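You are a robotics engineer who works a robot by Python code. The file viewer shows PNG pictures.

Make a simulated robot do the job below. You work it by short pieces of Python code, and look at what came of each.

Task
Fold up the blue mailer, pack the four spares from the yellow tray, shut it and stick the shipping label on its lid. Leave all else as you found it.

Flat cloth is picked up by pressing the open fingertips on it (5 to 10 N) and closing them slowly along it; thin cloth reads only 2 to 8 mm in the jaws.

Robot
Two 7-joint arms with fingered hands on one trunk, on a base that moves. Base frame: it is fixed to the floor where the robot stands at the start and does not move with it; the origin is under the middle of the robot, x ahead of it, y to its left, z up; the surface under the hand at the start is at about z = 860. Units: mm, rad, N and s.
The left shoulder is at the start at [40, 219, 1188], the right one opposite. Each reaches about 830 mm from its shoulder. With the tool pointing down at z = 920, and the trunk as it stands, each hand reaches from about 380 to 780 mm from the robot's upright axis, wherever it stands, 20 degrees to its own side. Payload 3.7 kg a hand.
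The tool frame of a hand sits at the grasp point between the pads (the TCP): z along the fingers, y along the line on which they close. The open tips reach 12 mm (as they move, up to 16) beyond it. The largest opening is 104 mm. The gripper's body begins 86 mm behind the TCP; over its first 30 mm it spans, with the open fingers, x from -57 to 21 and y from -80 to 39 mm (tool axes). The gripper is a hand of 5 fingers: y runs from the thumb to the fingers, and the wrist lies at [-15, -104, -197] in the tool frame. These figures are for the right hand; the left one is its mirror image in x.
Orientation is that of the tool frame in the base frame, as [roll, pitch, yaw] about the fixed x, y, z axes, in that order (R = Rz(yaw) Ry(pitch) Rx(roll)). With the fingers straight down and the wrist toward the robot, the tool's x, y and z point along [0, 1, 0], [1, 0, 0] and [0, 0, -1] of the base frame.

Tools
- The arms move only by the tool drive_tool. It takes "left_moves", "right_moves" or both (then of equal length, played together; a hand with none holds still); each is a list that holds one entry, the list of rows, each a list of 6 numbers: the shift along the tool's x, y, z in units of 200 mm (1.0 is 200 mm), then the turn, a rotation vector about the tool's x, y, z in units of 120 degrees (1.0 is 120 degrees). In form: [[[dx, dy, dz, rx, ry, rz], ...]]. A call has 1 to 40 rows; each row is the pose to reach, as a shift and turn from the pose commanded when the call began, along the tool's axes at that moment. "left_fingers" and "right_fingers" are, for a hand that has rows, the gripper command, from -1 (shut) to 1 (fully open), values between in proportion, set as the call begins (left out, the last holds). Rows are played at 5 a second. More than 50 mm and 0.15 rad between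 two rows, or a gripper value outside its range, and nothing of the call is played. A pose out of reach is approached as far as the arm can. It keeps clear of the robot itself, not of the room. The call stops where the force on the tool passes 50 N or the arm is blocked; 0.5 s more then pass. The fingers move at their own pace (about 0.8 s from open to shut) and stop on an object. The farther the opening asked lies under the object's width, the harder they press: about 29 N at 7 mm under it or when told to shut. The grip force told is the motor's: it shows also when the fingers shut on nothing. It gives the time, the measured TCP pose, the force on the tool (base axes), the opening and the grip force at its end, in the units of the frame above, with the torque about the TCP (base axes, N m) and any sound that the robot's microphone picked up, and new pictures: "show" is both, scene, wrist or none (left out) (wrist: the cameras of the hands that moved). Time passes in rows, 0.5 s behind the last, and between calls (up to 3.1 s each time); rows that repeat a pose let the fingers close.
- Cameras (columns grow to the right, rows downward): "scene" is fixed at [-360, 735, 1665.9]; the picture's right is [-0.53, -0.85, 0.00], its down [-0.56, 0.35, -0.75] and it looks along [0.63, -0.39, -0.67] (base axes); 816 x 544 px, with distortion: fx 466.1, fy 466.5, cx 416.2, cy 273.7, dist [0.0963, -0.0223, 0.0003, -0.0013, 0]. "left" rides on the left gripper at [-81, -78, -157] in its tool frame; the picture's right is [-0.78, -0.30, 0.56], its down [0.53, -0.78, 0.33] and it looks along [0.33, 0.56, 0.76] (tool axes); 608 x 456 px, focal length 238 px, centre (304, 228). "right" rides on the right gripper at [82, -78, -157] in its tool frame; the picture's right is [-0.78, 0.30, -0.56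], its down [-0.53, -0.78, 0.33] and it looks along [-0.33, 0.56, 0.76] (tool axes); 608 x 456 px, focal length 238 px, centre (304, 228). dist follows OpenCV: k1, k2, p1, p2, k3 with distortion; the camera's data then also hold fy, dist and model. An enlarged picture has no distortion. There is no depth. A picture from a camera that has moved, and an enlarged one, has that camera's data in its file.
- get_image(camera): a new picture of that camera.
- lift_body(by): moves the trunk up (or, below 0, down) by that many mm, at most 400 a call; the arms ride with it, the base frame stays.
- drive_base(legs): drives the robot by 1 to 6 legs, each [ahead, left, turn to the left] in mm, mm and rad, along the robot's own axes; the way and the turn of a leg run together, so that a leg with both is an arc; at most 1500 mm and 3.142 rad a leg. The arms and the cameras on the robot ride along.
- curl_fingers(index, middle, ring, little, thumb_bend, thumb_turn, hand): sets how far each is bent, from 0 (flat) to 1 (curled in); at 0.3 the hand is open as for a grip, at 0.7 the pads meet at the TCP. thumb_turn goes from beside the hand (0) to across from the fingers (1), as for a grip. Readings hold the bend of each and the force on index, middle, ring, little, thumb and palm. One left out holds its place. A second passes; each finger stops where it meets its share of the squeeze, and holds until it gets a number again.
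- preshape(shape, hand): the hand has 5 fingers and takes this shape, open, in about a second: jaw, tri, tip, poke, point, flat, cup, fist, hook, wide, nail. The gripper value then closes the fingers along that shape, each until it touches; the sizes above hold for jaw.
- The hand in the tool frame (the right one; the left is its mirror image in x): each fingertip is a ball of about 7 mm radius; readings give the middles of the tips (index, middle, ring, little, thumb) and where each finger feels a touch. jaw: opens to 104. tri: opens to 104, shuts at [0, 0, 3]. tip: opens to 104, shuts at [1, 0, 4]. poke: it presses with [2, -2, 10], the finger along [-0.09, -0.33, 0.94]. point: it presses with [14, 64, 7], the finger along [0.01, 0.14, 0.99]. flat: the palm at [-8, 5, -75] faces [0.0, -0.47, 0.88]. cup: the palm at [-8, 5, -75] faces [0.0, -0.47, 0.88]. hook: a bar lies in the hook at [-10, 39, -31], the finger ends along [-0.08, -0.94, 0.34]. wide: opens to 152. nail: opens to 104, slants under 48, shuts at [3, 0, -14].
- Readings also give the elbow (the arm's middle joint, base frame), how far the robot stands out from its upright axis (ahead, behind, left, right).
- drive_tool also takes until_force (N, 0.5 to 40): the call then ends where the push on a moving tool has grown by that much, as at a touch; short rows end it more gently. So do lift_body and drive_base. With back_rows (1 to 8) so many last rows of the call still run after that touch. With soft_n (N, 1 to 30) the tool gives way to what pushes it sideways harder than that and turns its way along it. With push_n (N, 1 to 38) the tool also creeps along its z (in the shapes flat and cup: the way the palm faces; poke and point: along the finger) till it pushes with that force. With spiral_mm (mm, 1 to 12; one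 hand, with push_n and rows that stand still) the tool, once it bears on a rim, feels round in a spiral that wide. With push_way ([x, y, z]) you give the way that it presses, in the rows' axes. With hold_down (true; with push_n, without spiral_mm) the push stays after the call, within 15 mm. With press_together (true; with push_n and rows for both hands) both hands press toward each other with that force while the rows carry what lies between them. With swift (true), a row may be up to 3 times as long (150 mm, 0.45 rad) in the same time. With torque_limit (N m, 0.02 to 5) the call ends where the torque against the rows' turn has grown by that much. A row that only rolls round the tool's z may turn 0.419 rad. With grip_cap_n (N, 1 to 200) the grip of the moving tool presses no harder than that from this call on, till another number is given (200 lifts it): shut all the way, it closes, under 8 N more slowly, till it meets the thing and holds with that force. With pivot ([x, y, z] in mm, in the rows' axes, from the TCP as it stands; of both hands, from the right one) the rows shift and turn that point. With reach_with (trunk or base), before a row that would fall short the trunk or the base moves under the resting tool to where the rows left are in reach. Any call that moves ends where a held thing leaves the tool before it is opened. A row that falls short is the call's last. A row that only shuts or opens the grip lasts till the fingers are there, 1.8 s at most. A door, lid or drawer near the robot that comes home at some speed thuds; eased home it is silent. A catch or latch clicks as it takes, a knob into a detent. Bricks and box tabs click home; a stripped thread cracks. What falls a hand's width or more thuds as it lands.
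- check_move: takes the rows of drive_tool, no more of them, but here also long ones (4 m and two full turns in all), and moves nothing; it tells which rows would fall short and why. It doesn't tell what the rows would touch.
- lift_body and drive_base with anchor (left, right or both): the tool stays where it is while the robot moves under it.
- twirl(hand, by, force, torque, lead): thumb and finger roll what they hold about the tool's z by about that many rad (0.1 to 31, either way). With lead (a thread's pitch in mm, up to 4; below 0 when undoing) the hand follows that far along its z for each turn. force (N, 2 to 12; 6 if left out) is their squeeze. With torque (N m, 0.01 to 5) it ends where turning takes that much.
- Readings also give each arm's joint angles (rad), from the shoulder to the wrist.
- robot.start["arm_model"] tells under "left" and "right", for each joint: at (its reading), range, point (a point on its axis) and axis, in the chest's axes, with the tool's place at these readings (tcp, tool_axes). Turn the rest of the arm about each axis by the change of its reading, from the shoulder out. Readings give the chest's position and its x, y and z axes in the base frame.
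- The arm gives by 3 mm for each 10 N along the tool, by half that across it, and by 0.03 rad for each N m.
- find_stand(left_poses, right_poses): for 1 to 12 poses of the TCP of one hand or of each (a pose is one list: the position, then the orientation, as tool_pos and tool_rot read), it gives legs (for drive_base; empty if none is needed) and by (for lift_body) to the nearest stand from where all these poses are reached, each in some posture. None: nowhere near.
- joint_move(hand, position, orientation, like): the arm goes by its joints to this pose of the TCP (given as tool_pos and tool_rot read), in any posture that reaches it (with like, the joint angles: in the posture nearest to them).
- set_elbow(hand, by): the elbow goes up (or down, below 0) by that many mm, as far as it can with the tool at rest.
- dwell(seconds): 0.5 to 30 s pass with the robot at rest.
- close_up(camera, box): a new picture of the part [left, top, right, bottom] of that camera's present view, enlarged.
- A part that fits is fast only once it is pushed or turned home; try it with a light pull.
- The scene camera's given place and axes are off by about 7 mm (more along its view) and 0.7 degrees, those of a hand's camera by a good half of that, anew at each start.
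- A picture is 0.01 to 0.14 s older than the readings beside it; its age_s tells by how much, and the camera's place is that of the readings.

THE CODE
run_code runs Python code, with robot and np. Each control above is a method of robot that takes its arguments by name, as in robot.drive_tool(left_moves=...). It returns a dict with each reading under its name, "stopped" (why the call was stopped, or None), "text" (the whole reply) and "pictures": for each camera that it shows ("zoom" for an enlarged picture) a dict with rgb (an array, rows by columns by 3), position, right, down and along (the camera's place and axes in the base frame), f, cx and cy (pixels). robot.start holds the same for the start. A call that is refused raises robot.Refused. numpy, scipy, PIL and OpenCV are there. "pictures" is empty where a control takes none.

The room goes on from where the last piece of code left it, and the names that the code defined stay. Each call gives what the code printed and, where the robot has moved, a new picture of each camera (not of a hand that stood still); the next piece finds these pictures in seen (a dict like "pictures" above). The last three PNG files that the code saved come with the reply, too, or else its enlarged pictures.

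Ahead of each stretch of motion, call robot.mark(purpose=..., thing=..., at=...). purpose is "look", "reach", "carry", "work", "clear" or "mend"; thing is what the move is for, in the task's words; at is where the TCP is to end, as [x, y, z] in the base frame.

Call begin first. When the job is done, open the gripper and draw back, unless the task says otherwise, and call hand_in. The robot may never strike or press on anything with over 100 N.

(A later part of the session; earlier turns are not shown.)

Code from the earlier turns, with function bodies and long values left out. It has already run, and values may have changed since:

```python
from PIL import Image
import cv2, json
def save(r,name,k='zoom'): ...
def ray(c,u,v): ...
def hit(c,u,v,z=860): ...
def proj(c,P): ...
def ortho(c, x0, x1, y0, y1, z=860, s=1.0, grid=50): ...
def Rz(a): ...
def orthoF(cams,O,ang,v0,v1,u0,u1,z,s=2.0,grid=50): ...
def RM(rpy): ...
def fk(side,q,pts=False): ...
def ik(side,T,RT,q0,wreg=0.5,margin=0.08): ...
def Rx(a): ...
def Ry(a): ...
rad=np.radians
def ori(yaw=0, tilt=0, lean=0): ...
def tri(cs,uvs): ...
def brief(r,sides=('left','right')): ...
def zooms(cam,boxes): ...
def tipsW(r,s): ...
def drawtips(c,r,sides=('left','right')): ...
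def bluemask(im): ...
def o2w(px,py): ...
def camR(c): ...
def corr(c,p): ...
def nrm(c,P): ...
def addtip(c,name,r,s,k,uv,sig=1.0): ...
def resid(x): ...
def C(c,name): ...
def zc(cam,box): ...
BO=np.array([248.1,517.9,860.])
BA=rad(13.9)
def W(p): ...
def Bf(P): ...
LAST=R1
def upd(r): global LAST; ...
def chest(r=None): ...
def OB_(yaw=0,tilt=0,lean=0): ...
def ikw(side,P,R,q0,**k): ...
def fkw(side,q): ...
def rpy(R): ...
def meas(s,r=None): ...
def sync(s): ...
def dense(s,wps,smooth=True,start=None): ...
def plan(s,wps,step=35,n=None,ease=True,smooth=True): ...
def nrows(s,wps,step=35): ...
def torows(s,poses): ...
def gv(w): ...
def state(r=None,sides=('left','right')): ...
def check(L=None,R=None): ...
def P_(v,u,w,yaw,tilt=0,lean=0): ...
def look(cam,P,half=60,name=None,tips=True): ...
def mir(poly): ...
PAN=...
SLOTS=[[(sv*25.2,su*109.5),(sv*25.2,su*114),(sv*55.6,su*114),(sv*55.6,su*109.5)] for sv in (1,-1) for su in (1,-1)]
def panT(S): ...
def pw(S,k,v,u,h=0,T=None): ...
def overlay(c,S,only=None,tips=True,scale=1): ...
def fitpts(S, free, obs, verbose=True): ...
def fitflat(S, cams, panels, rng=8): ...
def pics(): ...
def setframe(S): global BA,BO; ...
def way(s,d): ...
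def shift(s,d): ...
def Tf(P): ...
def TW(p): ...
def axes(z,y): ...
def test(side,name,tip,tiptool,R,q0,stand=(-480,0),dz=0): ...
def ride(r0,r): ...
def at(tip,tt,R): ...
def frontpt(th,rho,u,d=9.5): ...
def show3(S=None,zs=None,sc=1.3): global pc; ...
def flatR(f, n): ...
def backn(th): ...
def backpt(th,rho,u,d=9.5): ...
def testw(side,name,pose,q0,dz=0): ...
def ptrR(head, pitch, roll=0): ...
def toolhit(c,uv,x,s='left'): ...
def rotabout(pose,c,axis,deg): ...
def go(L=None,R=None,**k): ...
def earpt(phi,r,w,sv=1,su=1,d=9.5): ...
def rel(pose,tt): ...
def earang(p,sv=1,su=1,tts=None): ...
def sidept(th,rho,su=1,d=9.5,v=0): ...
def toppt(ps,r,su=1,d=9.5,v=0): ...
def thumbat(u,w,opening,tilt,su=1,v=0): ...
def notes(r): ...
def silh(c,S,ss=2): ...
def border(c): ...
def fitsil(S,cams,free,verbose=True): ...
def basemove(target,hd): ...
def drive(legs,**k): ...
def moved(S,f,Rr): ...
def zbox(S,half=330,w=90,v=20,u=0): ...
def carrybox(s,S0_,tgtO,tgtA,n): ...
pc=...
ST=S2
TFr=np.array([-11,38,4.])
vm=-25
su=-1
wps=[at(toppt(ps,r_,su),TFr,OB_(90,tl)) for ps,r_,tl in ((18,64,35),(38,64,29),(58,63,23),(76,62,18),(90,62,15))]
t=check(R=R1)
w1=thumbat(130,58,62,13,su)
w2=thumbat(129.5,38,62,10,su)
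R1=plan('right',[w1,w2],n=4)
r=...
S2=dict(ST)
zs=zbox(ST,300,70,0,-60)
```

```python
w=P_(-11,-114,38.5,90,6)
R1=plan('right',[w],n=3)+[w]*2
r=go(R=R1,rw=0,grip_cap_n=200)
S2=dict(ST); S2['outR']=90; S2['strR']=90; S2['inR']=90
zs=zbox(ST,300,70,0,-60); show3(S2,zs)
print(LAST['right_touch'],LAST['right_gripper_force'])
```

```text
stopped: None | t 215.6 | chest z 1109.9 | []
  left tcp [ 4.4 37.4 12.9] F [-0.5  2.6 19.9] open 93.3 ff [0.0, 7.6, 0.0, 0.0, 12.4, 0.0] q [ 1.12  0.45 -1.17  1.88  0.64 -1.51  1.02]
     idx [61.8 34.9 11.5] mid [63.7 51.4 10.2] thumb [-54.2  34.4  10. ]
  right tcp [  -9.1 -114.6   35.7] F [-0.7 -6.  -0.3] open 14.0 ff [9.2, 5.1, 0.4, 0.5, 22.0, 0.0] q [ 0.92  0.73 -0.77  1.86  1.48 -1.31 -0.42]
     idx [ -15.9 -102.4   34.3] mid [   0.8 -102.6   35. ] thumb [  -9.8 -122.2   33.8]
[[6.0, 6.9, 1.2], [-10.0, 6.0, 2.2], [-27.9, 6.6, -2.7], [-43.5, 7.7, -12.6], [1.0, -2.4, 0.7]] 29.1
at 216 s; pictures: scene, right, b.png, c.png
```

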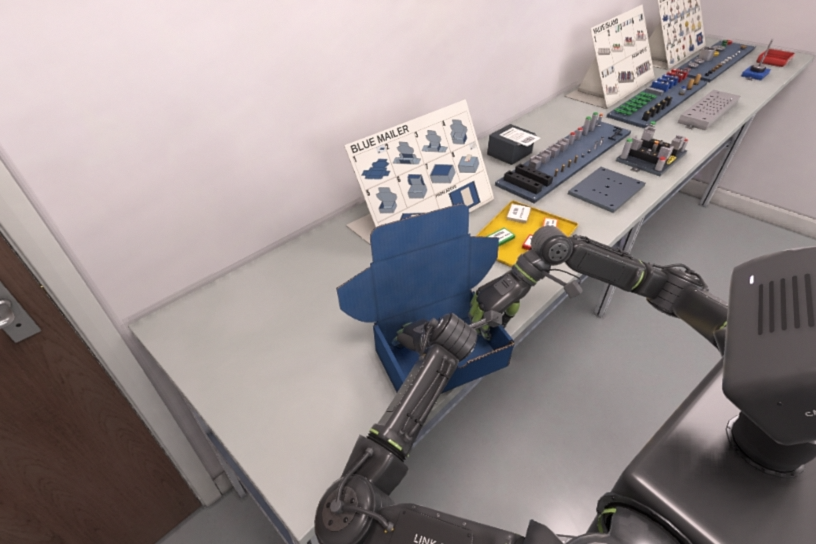

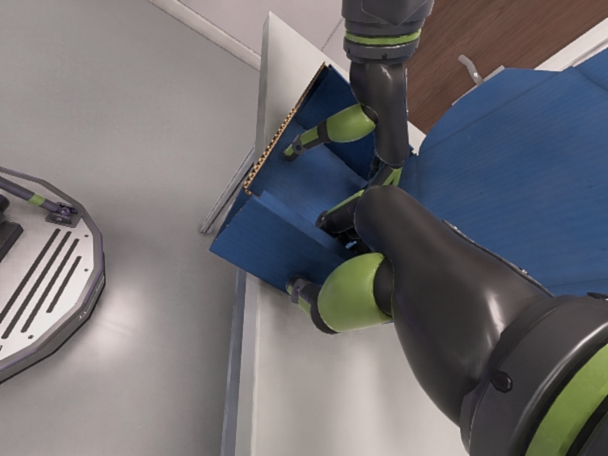

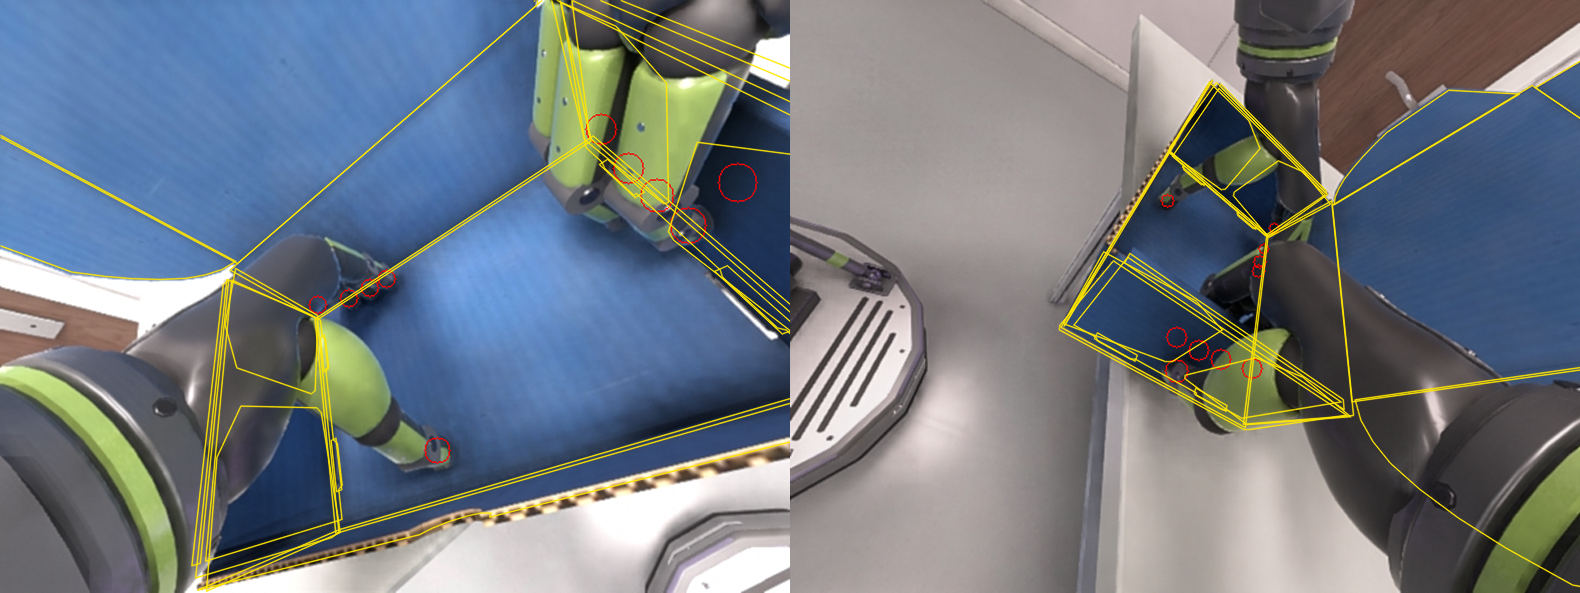

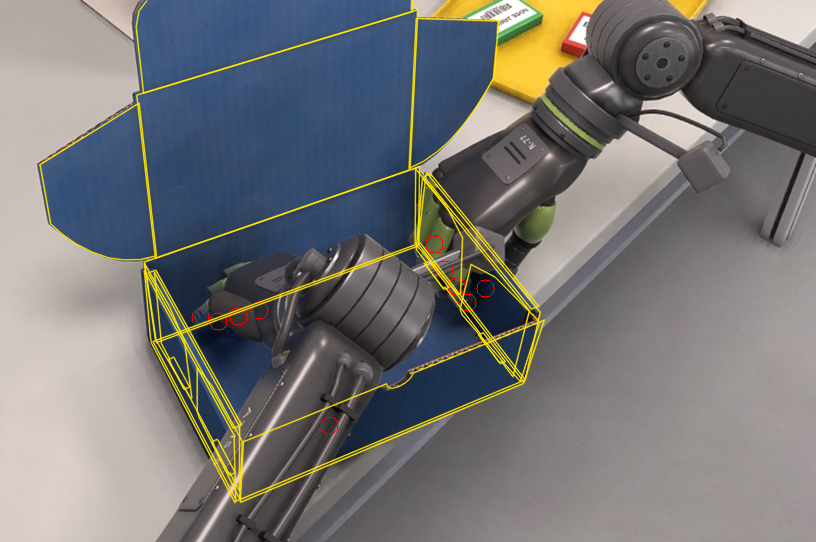

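```python
w=P_(-10,-116,42,90,8)
R1=plan('right',[w],n=2)+[w]*2
r=go(R=R1)
z1=look('left',pw(ST,'base',-35,-108,10),50,'a.png')
print(LAST['right_touch'],LAST['right_gripper_force'],LAST['right_ft_torque'])
```

```text
stopped: None | t 219.1 | chest z 1110.7 | []
  left tcp [ 3.4 38.7 12.1] F [ 0.4  1.6 20.2] open 93.8 ff [0.1, 7.5, 0.0, 0.1, 12.0, 0.1] q [ 1.12  0.46 -1.16  1.88  0.65 -1.51  1.01]
     idx [60.7 35.8 10.9] mid [62.  53.3 11. ] thumb [-55.4  34.9   9.3]
  right tcp [ -10.7 -114.4   38.7] F [-0.4 -2.5 -1.2] open 9.4 ff [8.8, 6.8, 2.5, 2.0, 22.6, 0.0] q [ 0.9   0.74 -0.75  1.86  1.51 -1.29 -0.46]
     idx [ -17.2 -103.7   36.5] mid [   1.4 -103.1   37.1] thumb [ -11.1 -122.8   36.9]
[[6.6, 5.9, 2.4], [-12.3, 5.9, 2.2], [-26.5, 6.9, -1.2], [-43.2, 8.8, -13.0], [0.2, -2.6, 1.5]] 29.4 [-0.1, 0.11, 0.18]
at 219 s; pictures: scene, right, a.png
```

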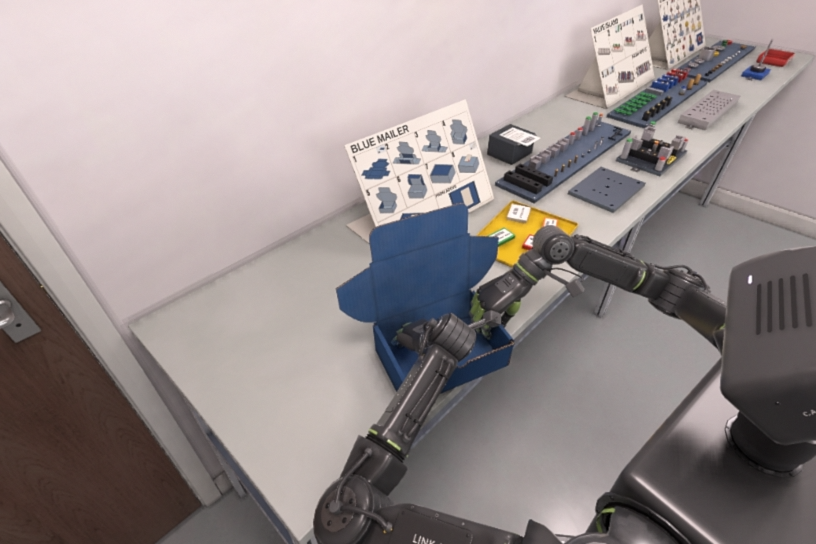

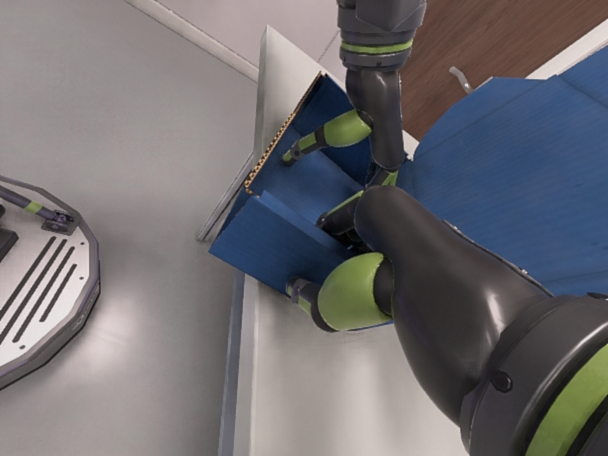

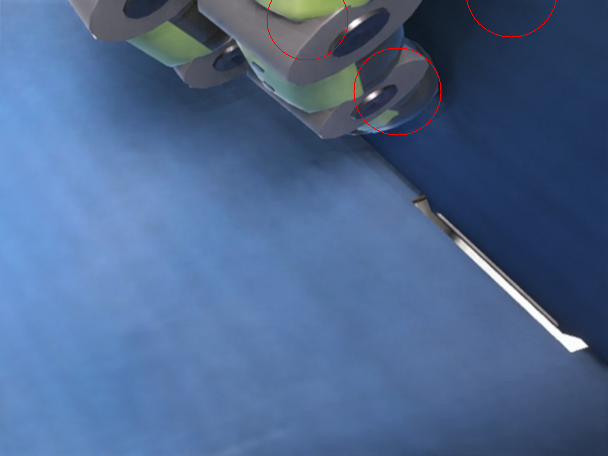

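```python
w=P_(-10.5,-114.5,32,90,-1)
R1=plan('right',[w],n=4)+[w]
r=go(R=R1)
z1=look('left',pw(ST,'base',-35,-108,10),50,'a.png')
print(LAST['right_touch'],LAST['right_gripper_force'],LAST['right_ft_torque'])
```

```text
stopped: None | t 222.7 | chest z 1109.4 | []
  left tcp [ 2.7 38.4 13.3] F [-0.4  2.8 20.1] open 93.0 ff [0.0, 7.5, 0.0, 0.1, 12.3, 0.1] q [ 1.12  0.46 -1.17  1.88  0.64 -1.51  1.01]
     idx [60.  35.6 12.1] mid [62.1 52.5 11.1] thumb [-56.7  35.3  11.7]
  right tcp [  -9.1 -113.3   36.1] F [-0.3 -6.1  5.7] open 9.4 ff [8.5, 7.6, 2.7, 0.2, 24.9, 0.0] q [ 1.    0.68 -0.83  1.83  1.44 -1.41 -0.37]
     idx [ -15.3 -103.7   32.9] mid [   0.6 -103.6   33.8] thumb [  -8.8 -122.5   34.1]
[[6.6, 4.6, 2.5], [-10.1, 5.0, 1.2], [-26.3, 4.4, -0.9], None, [-0.2, -4.5, 2.7]] 28.8 [0.04, 0.03, 0.08]
at 223 s; pictures: scene, right, a.png
```

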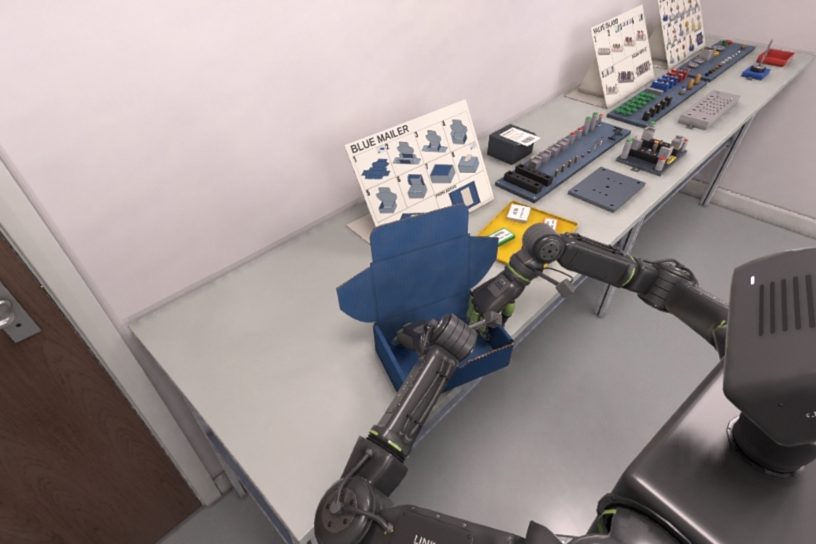

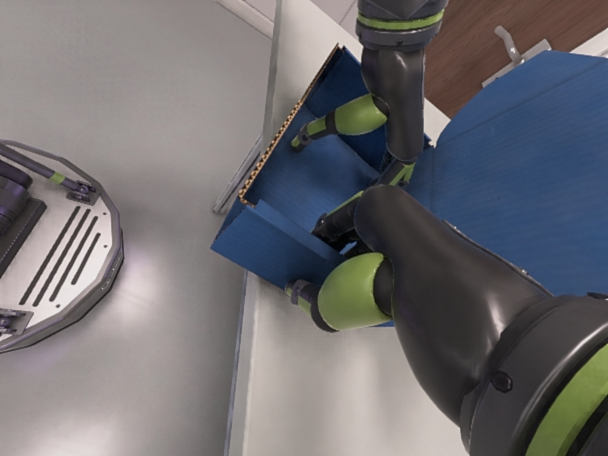

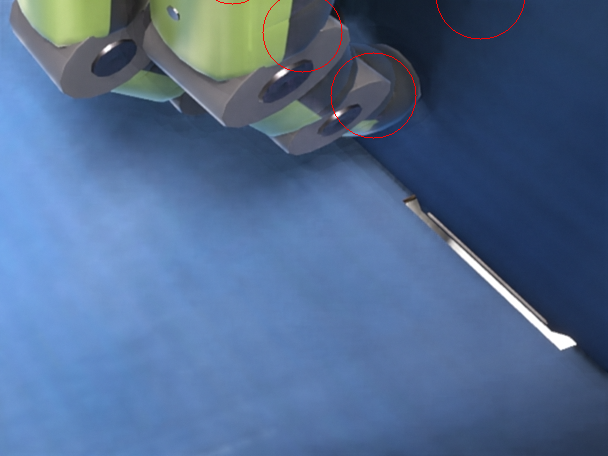

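```python
print([l for l in LAST['text'].split('\n') if 'heard' in l])
w=P_(-10.5,-117,29,90,-2)
R1=plan('right',[w],n=2)+[w]
r=go(R=R1)
z1=look('left',pw(ST,'base',-35,-108,10),50,'a.png')
print(LAST['right_touch'],LAST['right_gripper_force'],LAST['right_ft_torque'])
print([l for l in LAST['text'].split('\n') if 'heard' in l])
```

```text
[]
stopped: None | t 225.4 | chest z 1109.7 | []
  left tcp [ 2.1 38.7 12.6] F [ 0.1  1.8 18.9] open 92.9 ff [0.0, 7.9, 0.0, 0.0, 11.6, 0.0] q [ 1.12  0.46 -1.17  1.88  0.64 -1.51  1.01]
     idx [59.4 36.  11.5] mid [61.5 52.9 10.6] thumb [-57.   34.1  10.7]
  right tcp [  -8.9 -113.5   36. ] F [-0.8 -1.8  8.3] open 8.9 ff [8.7, 8.6, 3.8, 0.2, 23.9, 0.1] q [ 1.    0.68 -0.84  1.83  1.43 -1.42 -0.37]
     idx [ -15.1 -103.9   32.7] mid [   0.8 -103.7   33.7] thumb [  -9.8 -122.    34.7]
[[6.0, 5.4, 2.8], [-9.9, 5.0, 2.6], [-26.5, 4.8, -1.5], None, [0.6, -4.5, 2.8]] 29.1 [0.03, 0.05, 0.1]
[]
at 226 s; pictures: scene, a.png
```

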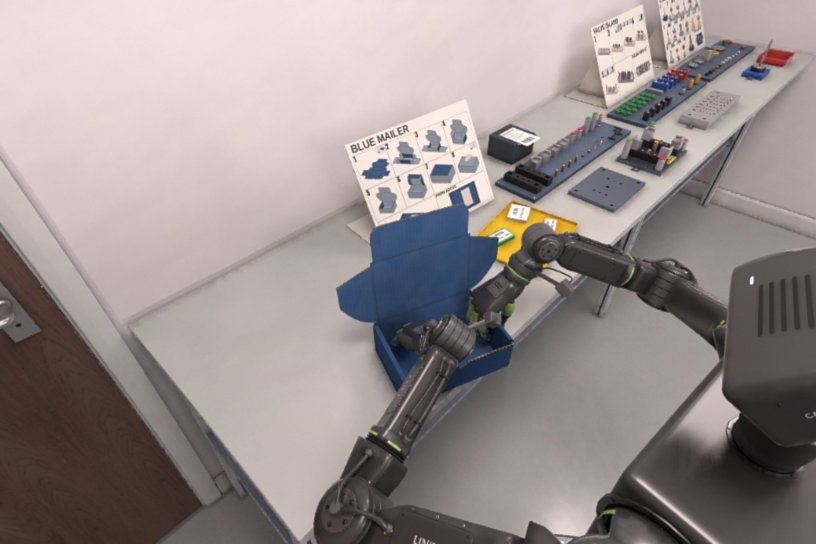

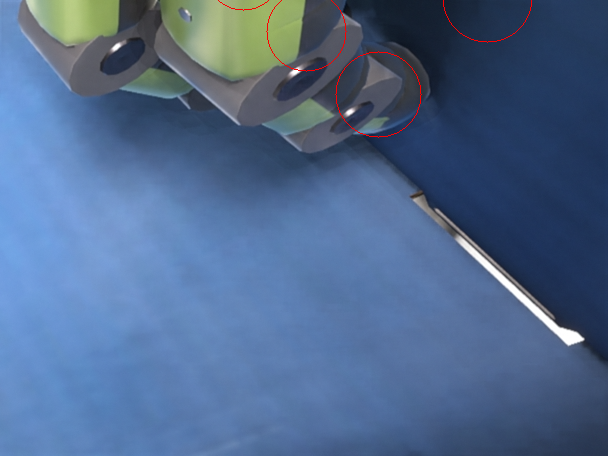

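```python
print(SLOTS); print(PAN['inR'])
S2=dict(ST); S2['outR']=90; S2['strR']=90; S2['inR']=90
z1=look('left',pw(ST,'base',-35,-110,3),26); Image.fromarray(cv2.resize(z1['rgb'],None,fx=1.5,fy=1.5,interpolation=cv2.INTER_CUBIC)).save('a.png')
z2=look('right',pw(ST,'base',-30,110,30),70); Image.fromarray(cv2.resize(np.clip(z2['rgb']*1.8,0,255).astype(np.uint8),None,fx=1.5,fy=1.5,interpolation=cv2.INTER_CUBIC)).save('b.png')
z3=look('right',pw(ST,'base',-65,-116,50),65); Image.fromarray(overlay(z3,S2,scale=1.5)).save('c.png')
```

```text
[[(25.2, 109.5), (25.2, 114), (55.6, 114), (55.6, 109.5)], [(25.2, -109.5), (25.2, -114), (55.6, -114), (55.6, -109.5)], [(-25.2, 109.5), (-25.2, 114), (-55.6, 114), (-55.6, 109.5)], [(-25.2, -109.5), (-25.2, -114), (-55.6, -114), (-55.6, -109.5)]]
('strR', (0, -205.6), (-1, 0), [(-73.3, -205.6), (-70.6, -284.6), (-55, -284.6), (-53, -288), (-28, -288), (-26, -284.6), (26, -284.6), (28, -288), (53, -288), (55, -284.6), (70.6, -284.6), (73.3, -205.6)])
at 228 s; pictures: a.png, b.png, c.png
```

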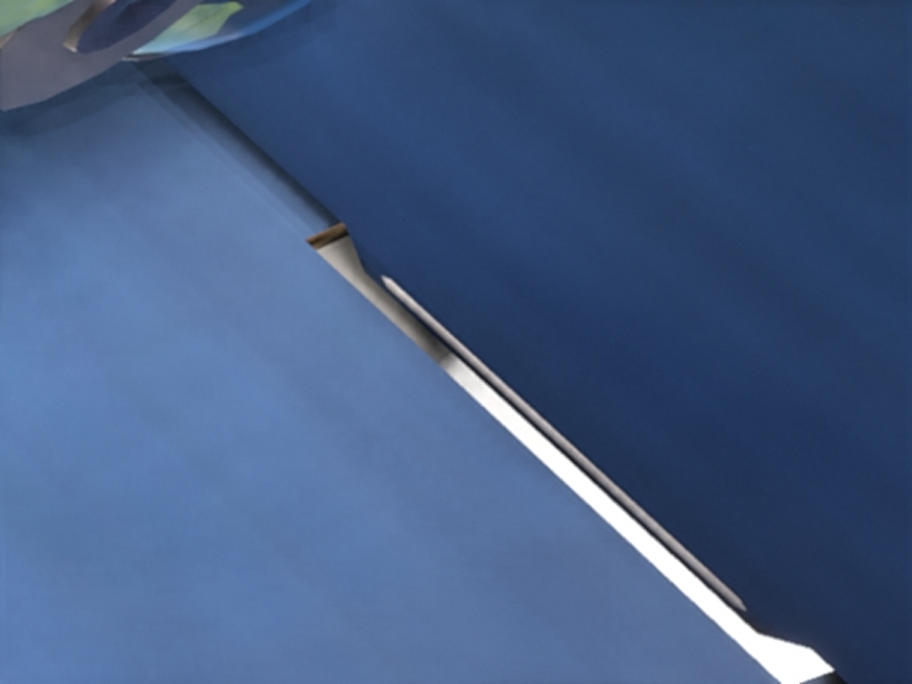

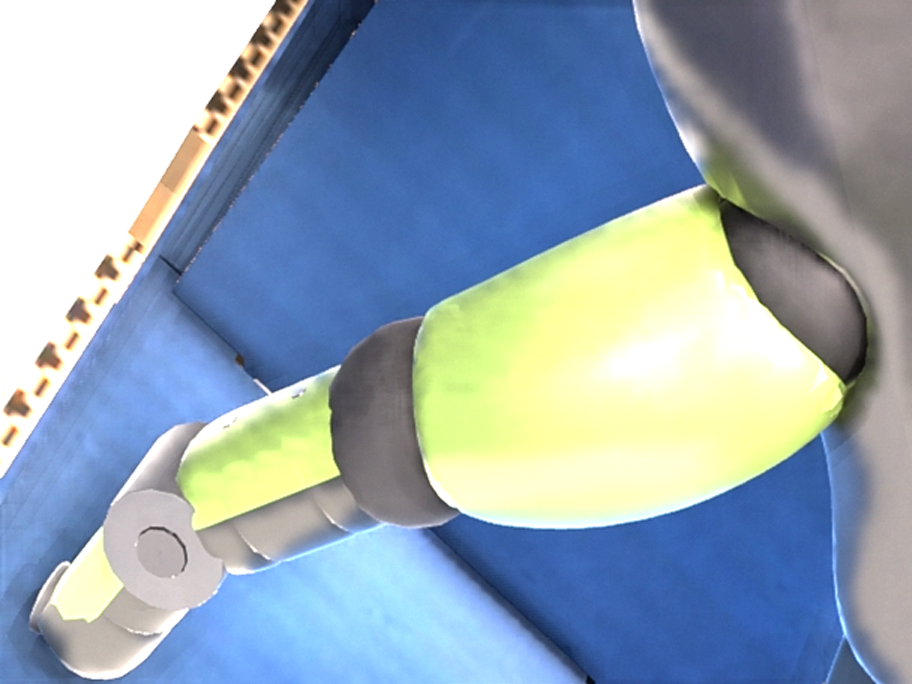

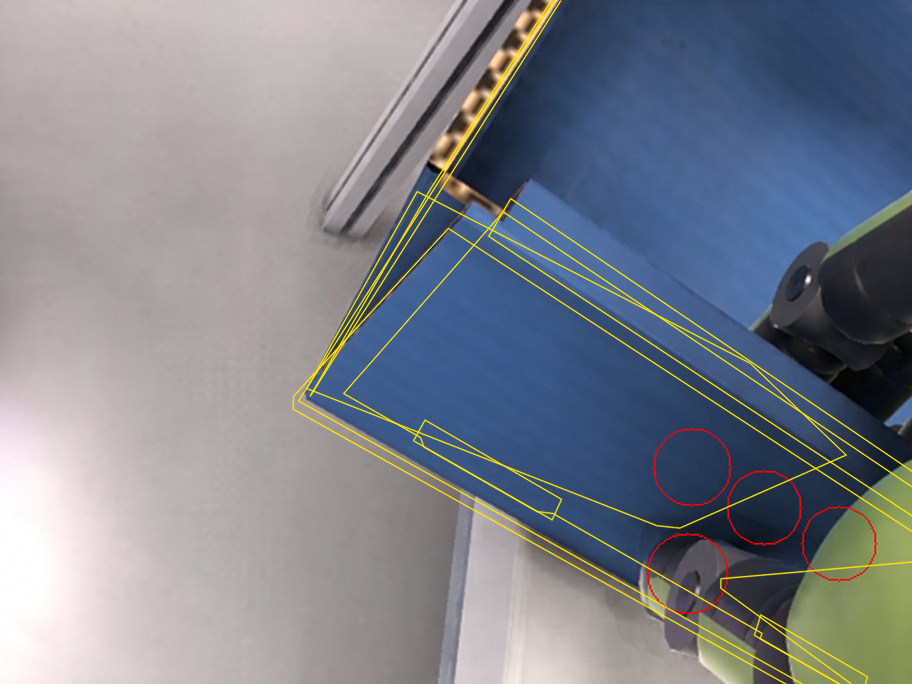

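```python
w=P_(-9.5,-113.5,35,90,-1)
r=go(R=plan('right',[w],n=1)+[w]*3,rw=34)
print([l for l in LAST['text'].split('\n') if 'heard' in l])
z1=look('left',pw(ST,'base',-35,-110,3),26); Image.fromarray(cv2.resize(z1['rgb'],None,fx=1.5,fy=1.5,interpolation=cv2.INTER_CUBIC)).save('a.png')
zs=zbox(ST,300,70,0,-60); show3(S2,zs)
```

```text
stopped: None | t 232.4 | chest z 1109.7 | []
  left tcp [ 2.  38.3 13. ] F [-1.4  2.2 21. ] open 93.0 ff [0.0, 10.2, 0.0, 0.0, 10.3, 0.1] q [ 1.12  0.46 -1.17  1.88  0.64 -1.51  1.01]
     idx [59.3 35.4 12.2] mid [59.9 53.  11.1] thumb [-57.1  33.9  10.9]
  right tcp [  -8.8 -110.9   34.9] F [-0.1  0.3  0.8] open 34.4 ff [0.0, 0.0, 0.0, 0.1, 0.1, 0.1] q [ 1.    0.68 -0.84  1.82  1.44 -1.41 -0.37]
     idx [-14.6 -87.1  30.4] mid [  1.8 -87.4  30.8] thumb [  -8.8 -135.4   32.1]
[]
at 233 s; pictures: scene, right, a.png, b.png, c.png
```

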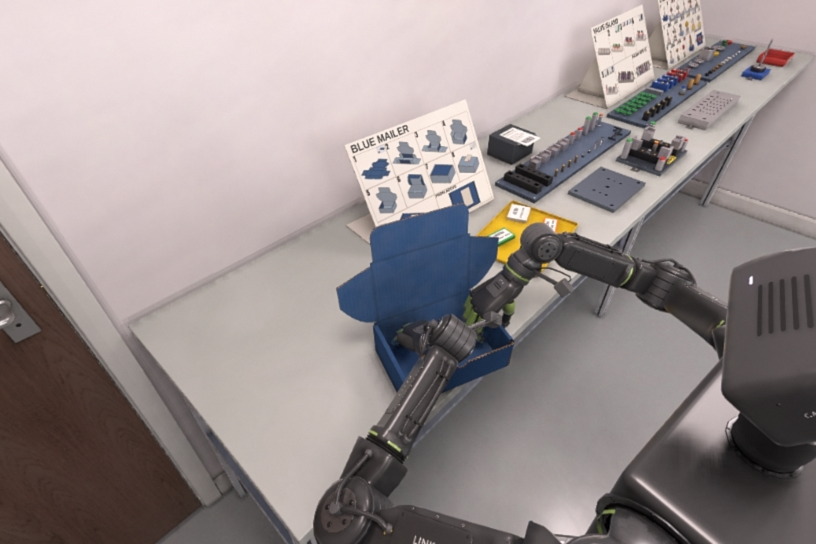

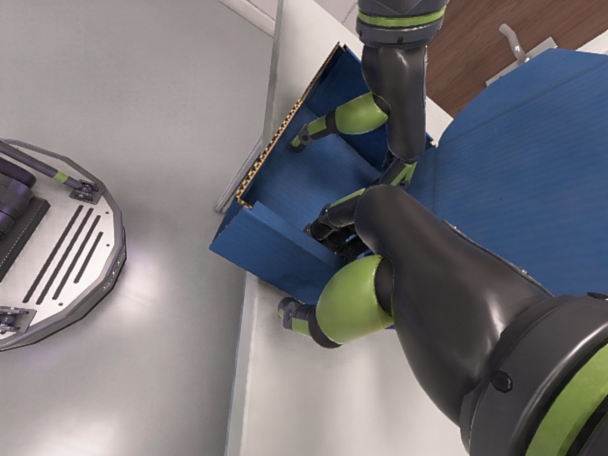

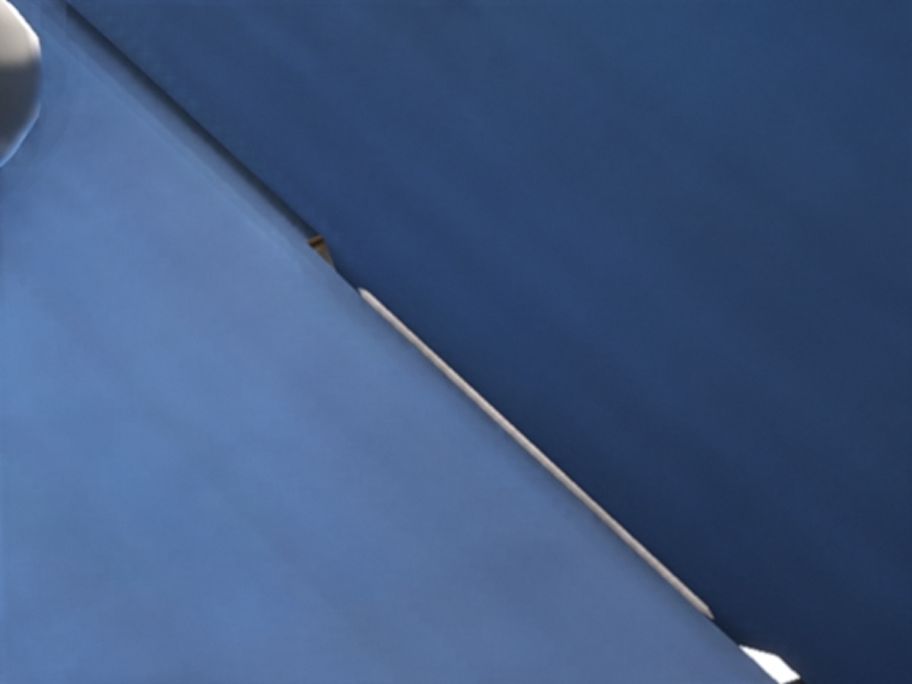

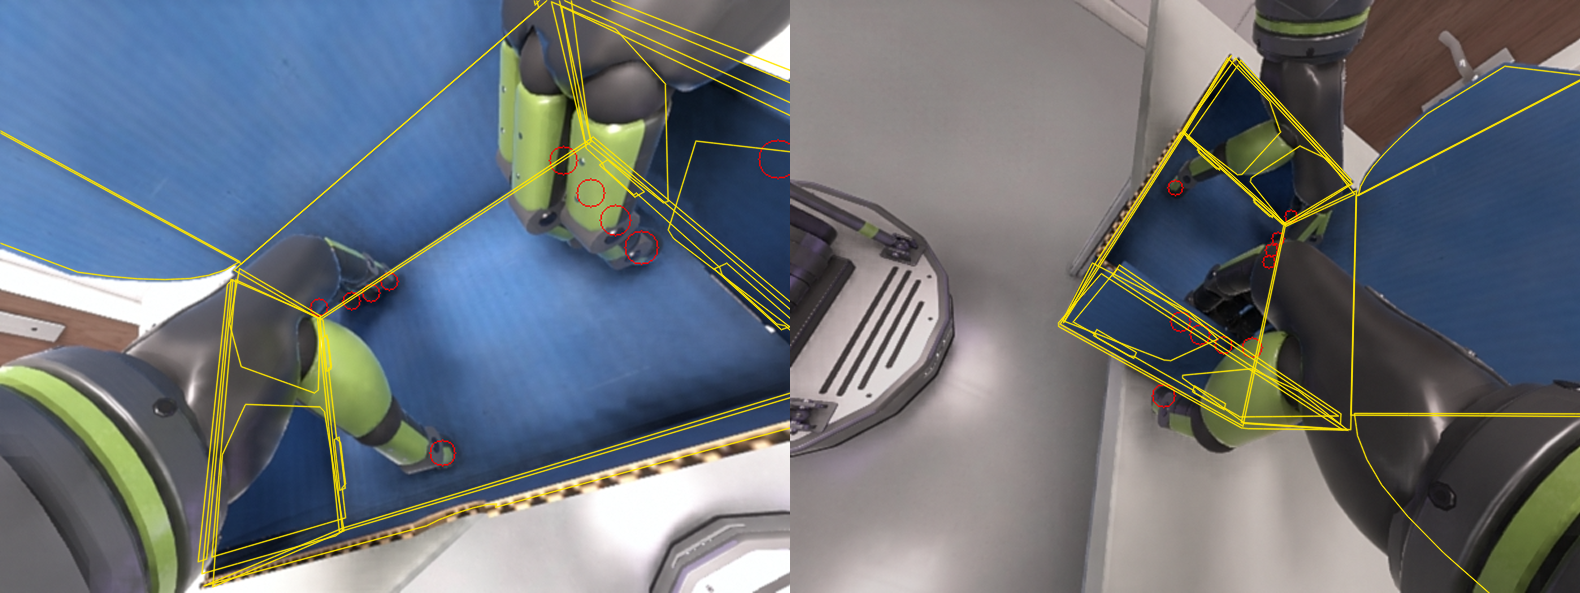

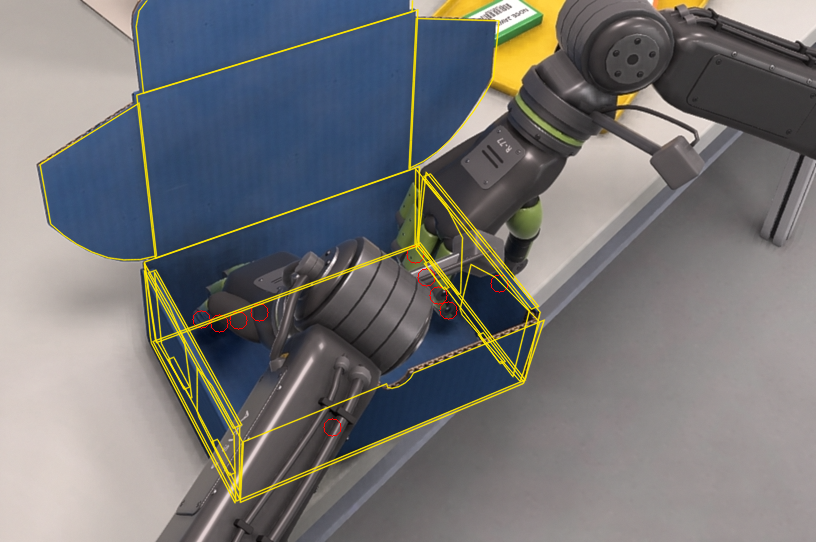

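```python
ST.update(outR=90,strR=90,inR=90,eFR=90,eBR=90)
ST=fitsil(ST,[zs,pc['right']],['x','y','a','back','lid','front']); setframe(ST)
# log sounds that come with picture replies
if not hasattr(robot,'_gi'):
    try:
        robot._gi=robot.get_image; robot._cu=robot.close_up
        def _w(fn):
            def g(**k):
                r=fn(**k); h=[l for l in r['text'].split('\n') if 'heard' in l]
                if h: print('PICTURE REPLY',h)
                return r
            return g
        robot.get_image=_w(robot._gi); robot.close_up=_w(robot._cu)
    except Exception as e: print(e)
print(PAN['dustR']); print(PAN['tuck']); print(PAN['lid']); print(PAN['front'])
state()
def TP(v,u,w,yaw=0,tilt=0,lean=0): return (TW((v,u,w)),Rz(rad(13.9))@ori(yaw,tilt,lean))
print(TW((0,0,0)),Tf(meas('left')[0]),Tf(meas('right')[0]))
```

```text
fit {'x': 137.6, 'y': 355.6, 'a': -6.4, 'back': 85.0, 'lid': 0.7, 'front': 85.3} n 298 inliers 0.83
('lid', (0, -106.3), (-1, 0), [(159.5, -106.3), (161.5, -119), (166.5, -131), (173.5, -142), (184, -153), (196, -163), (208, -171), (221.9, -178.6), (275, -178.6), (300, -106.3)])
('lid', (307, 0), (0, -1), [(307, 102.5), (360, 102.5), (371, 99.5), (379, 91.5), (382, 80.5), (382, -80.5), (379, -91.5), (371, -99.5), (360, -102.5), (307, -102.5)])
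('back', (157.5, 0), (0, -1), [(157.5, 107.3), (307, 107.3), (307, -107.3), (157.5, -107.3)])
('base', (-76.3, 0), (0, 1), [(-76.3, 115.8), (-157.3, 115.8), (np.float64(-157.3), np.float64(10.3)), (np.float64(-152.15), np.float64(8.92006165897972)), (np.float64(-148.3799383410203), np.float64(5.150000000000001)), (np.float64(-147.0), np.float64(6.30693101560887e-16)), (np.float64(-148.3799383410203), np.float64(-5.149999999999998)), (np.float64(-152.15), np.float64(-8.920061658979717)), (np.float64(-157.3), np.float64(-10.3)), (-157.3, -115.8), (-76.3, -115.8)])
stopped: None | t 232.4 | chest z 1109.7 | []
  left tcp [-2.  36.6 13. ] F [-1.4  2.2 21. ] open 93.0 ff [0.0, 10.2, 0.0, 0.0, 10.3, 0.1] q [ 1.12  0.46 -1.17  1.88  0.64 -1.51  1.01]
     idx [55.3 33.5 12.2] mid [55.9 51.  11.1] thumb [-61.2  32.5  10.9]
  right tcp [ -13.5 -112.5   34.9] F [-0.1  0.3  0.8] open 34.4 ff [0.0, 0.0, 0.0, 0.1, 0.1, 0.1] q [ 1.    0.68 -0.84  1.82  1.44 -1.41 -0.37]
     idx [-19.2 -88.7  30.4] mid [ -2.8 -89.1  30.8] thumb [ -13.7 -137.1   32.1]
[248.1 517.9 860. ] [-135.42233154  -95.97834193   13.        ] [-197.98896411 -231.82618508   34.9       ]
at 233 s; pictures: none, as the robot has not moved
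```

```python
def RP(a,l,w,yaw=0,tilt=0,lean=0):
    x,y,h=LAST['robot x, y, heading']; return (np.array([x,y,860.])+Rz(h)@np.array([a,l,w]),Rz(h)@ori(yaw,tilt,lean))
wR=P_(-13.5,-114.5,37,90,3)
robot.mark(purpose='reach',thing='right side wall of the blue mailer',at=[float(x) for x in wR[0]])
r=go(R=[wR]*3,rw=0,grip_cap_n=16)
sync('left')
park=RP(410,280,175,-25,12)
L1=plan('left',[P_(-4,38,60,0),P_(-12,45,125,0,4),park],step=42)
t=check(L=L1)
if 'every row' in t:
    robot.mark(purpose='clear',thing='blue mailer',at=[float(x) for x in park[0]])
    r=go(L=L1,lw=70)
    zs=zbox(ST,300,70,0,-20); show3(ST,zs)
```

```text
stopped: None | t 234.3 | chest z 1109.7 | []
  left tcp [-2.3 36.8 12.9] F [-1.3  2.2 20.3] open 93.0 ff [0.0, 9.1, 0.0, 0.1, 11.6, 0.0] q [ 1.12  0.46 -1.17  1.88  0.64 -1.51  1.01]
     idx [55.1 33.7 12. ] mid [56.7 50.8 11.1] thumb [-61.4  32.6  10.9]
  right tcp [ -13.6 -115.4   36.5] F [ 0.1  0.1 -0.2] open 13.5 ff [0.0, 0.4, 0.1, 0.1, 0.0, 0.0] q [ 0.95  0.71 -0.79  1.84  1.47 -1.35 -0.41]
     idx [ -19.4 -101.2   33.7] mid [  -2.6 -102.9   33.1] thumb [ -15.1 -129.4   33.2]
every row is in reach
left fingertips at the last pose, as now bent (base frame): [[64.0, 594.0, 1039.0], [71.0, 610.0, 1038.0], [76.0, 626.0, 1042.0], [73.0, 642.0, 1060.0], [-44.0, 631.0, 1019.0]]
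stopped: None | t 237.9 | chest z 1110.1 | []
  left tcp [-154.3  244.1  169.6] F [0.8 0.4 0.1] open 73.3 ff [0.0, 0.0, 0.1, 0.0, 0.0, 0.0] q [ 0.94  1.46 -0.53  2.26  1.48 -1.14  0.39]
     idx [-114.   230.3  173.9] mid [-111.6  247.4  173.3] thumb [-195.1  250.8  157.7]
  right tcp [ -12.7 -114.5   36.4] F [0.4 0.4 0.4] open 5.0 ff [8.2, 3.7, 1.7, 0.4, 13.9, 0.0] q [ 0.96  0.72 -0.81  1.84  1.48 -1.34 -0.41]
     idx [ -17.6 -104.8   32.7] mid [  -2.  -104.7   33.1] thumb [ -13.5 -124.3   33.2]
at 238 s; pictures: scene, right, left, b.png, c.png
```

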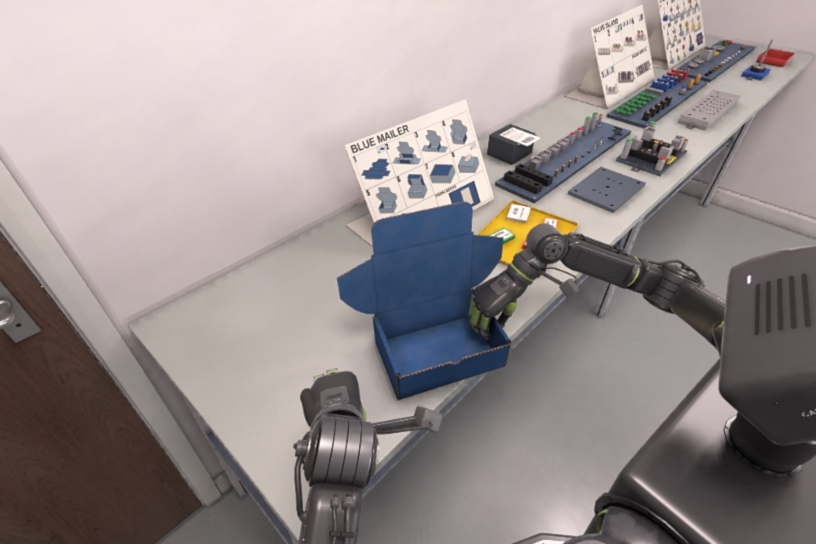

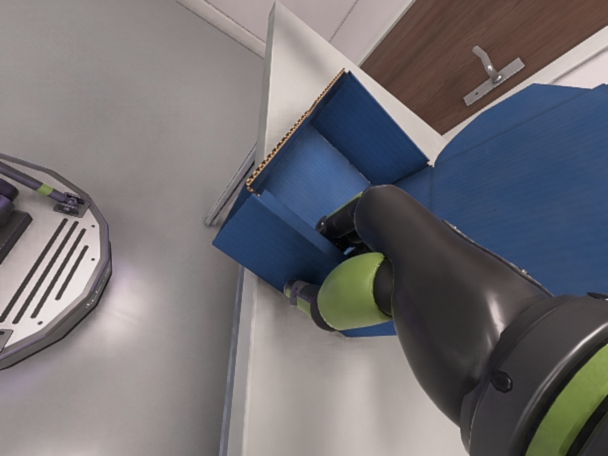

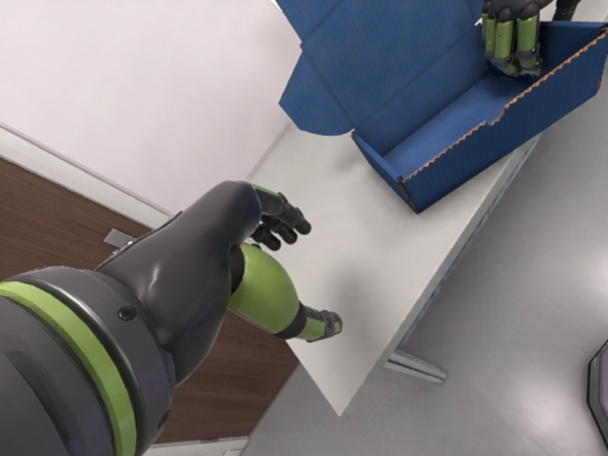

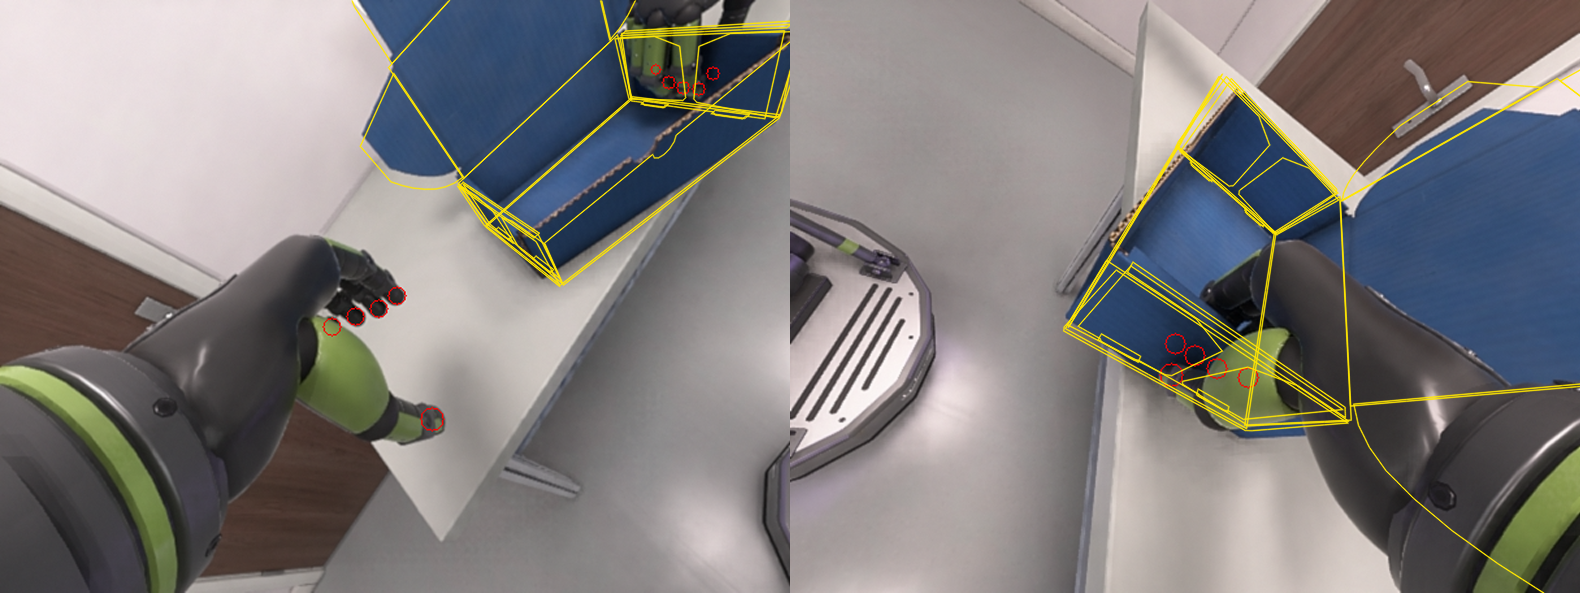

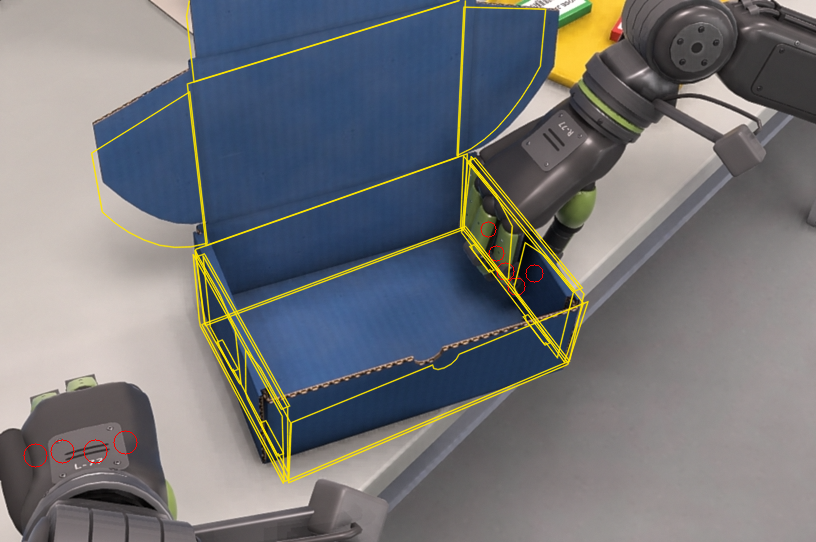

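```python
S2=dict(ST); S2['a']-=6; S2['x']+=13
S2=fitsil(S2,[zs,pc['right'],pc['left']],['x','y','a','back','lid','front'])
ST=S2; setframe(ST); Image.fromarray(overlay(zs,ST)).save('c.png')
def br(z,g=1.6,s=1.4): return cv2.resize(np.clip(z['rgb'].astype(float)*g,0,255).astype(np.uint8),None,fx=s,fy=s,interpolation=cv2.INTER_CUBIC)
z2=look('right',pw(ST,'base',0,110,10),70); z3=look('left',pw(ST,'base',30,-110,10),70)
Image.fromarray(np.hstack([br(z2),br(z3)])).save('a.png')
state(); print(Tf(BO),np.degrees(BA)-13.9)
```

```text
fit {'x': 150.9, 'y': 352.1, 'a': -11.6, 'back': 86.3, 'lid': -0.3, 'front': 81.7} n 501 inliers 0.68
stopped: None | t 237.9 | chest z 1110.1 | []
  left tcp [-189.4  230.   169.6] F [0.7 0.5 0.1] open 73.3 ff [0.0, 0.0, 0.1, 0.0, 0.0, 0.0] q [ 0.94  1.46 -0.53  2.26  1.48 -1.14  0.39]
     idx [-148.   219.8  173.9] mid [-147.2  237.   173.3] thumb [-230.6  232.9  157.7]
  right tcp [ -16.1 -114.4   36.4] F [0.3 0.5 0.4] open 5.0 ff [8.2, 3.7, 1.7, 0.4, 13.9, 0.0] q [ 0.96  0.72 -0.81  1.84  1.48 -1.34 -0.41]
     idx [ -21.8 -105.2   32.7] mid [  -6.3 -103.7   33.1] thumb [ -16.  -124.2   33.2]
[-134.14711724 -137.61567317    0.        ] -25.48160889429542
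at 238 s; pictures: c.png, a.png
```

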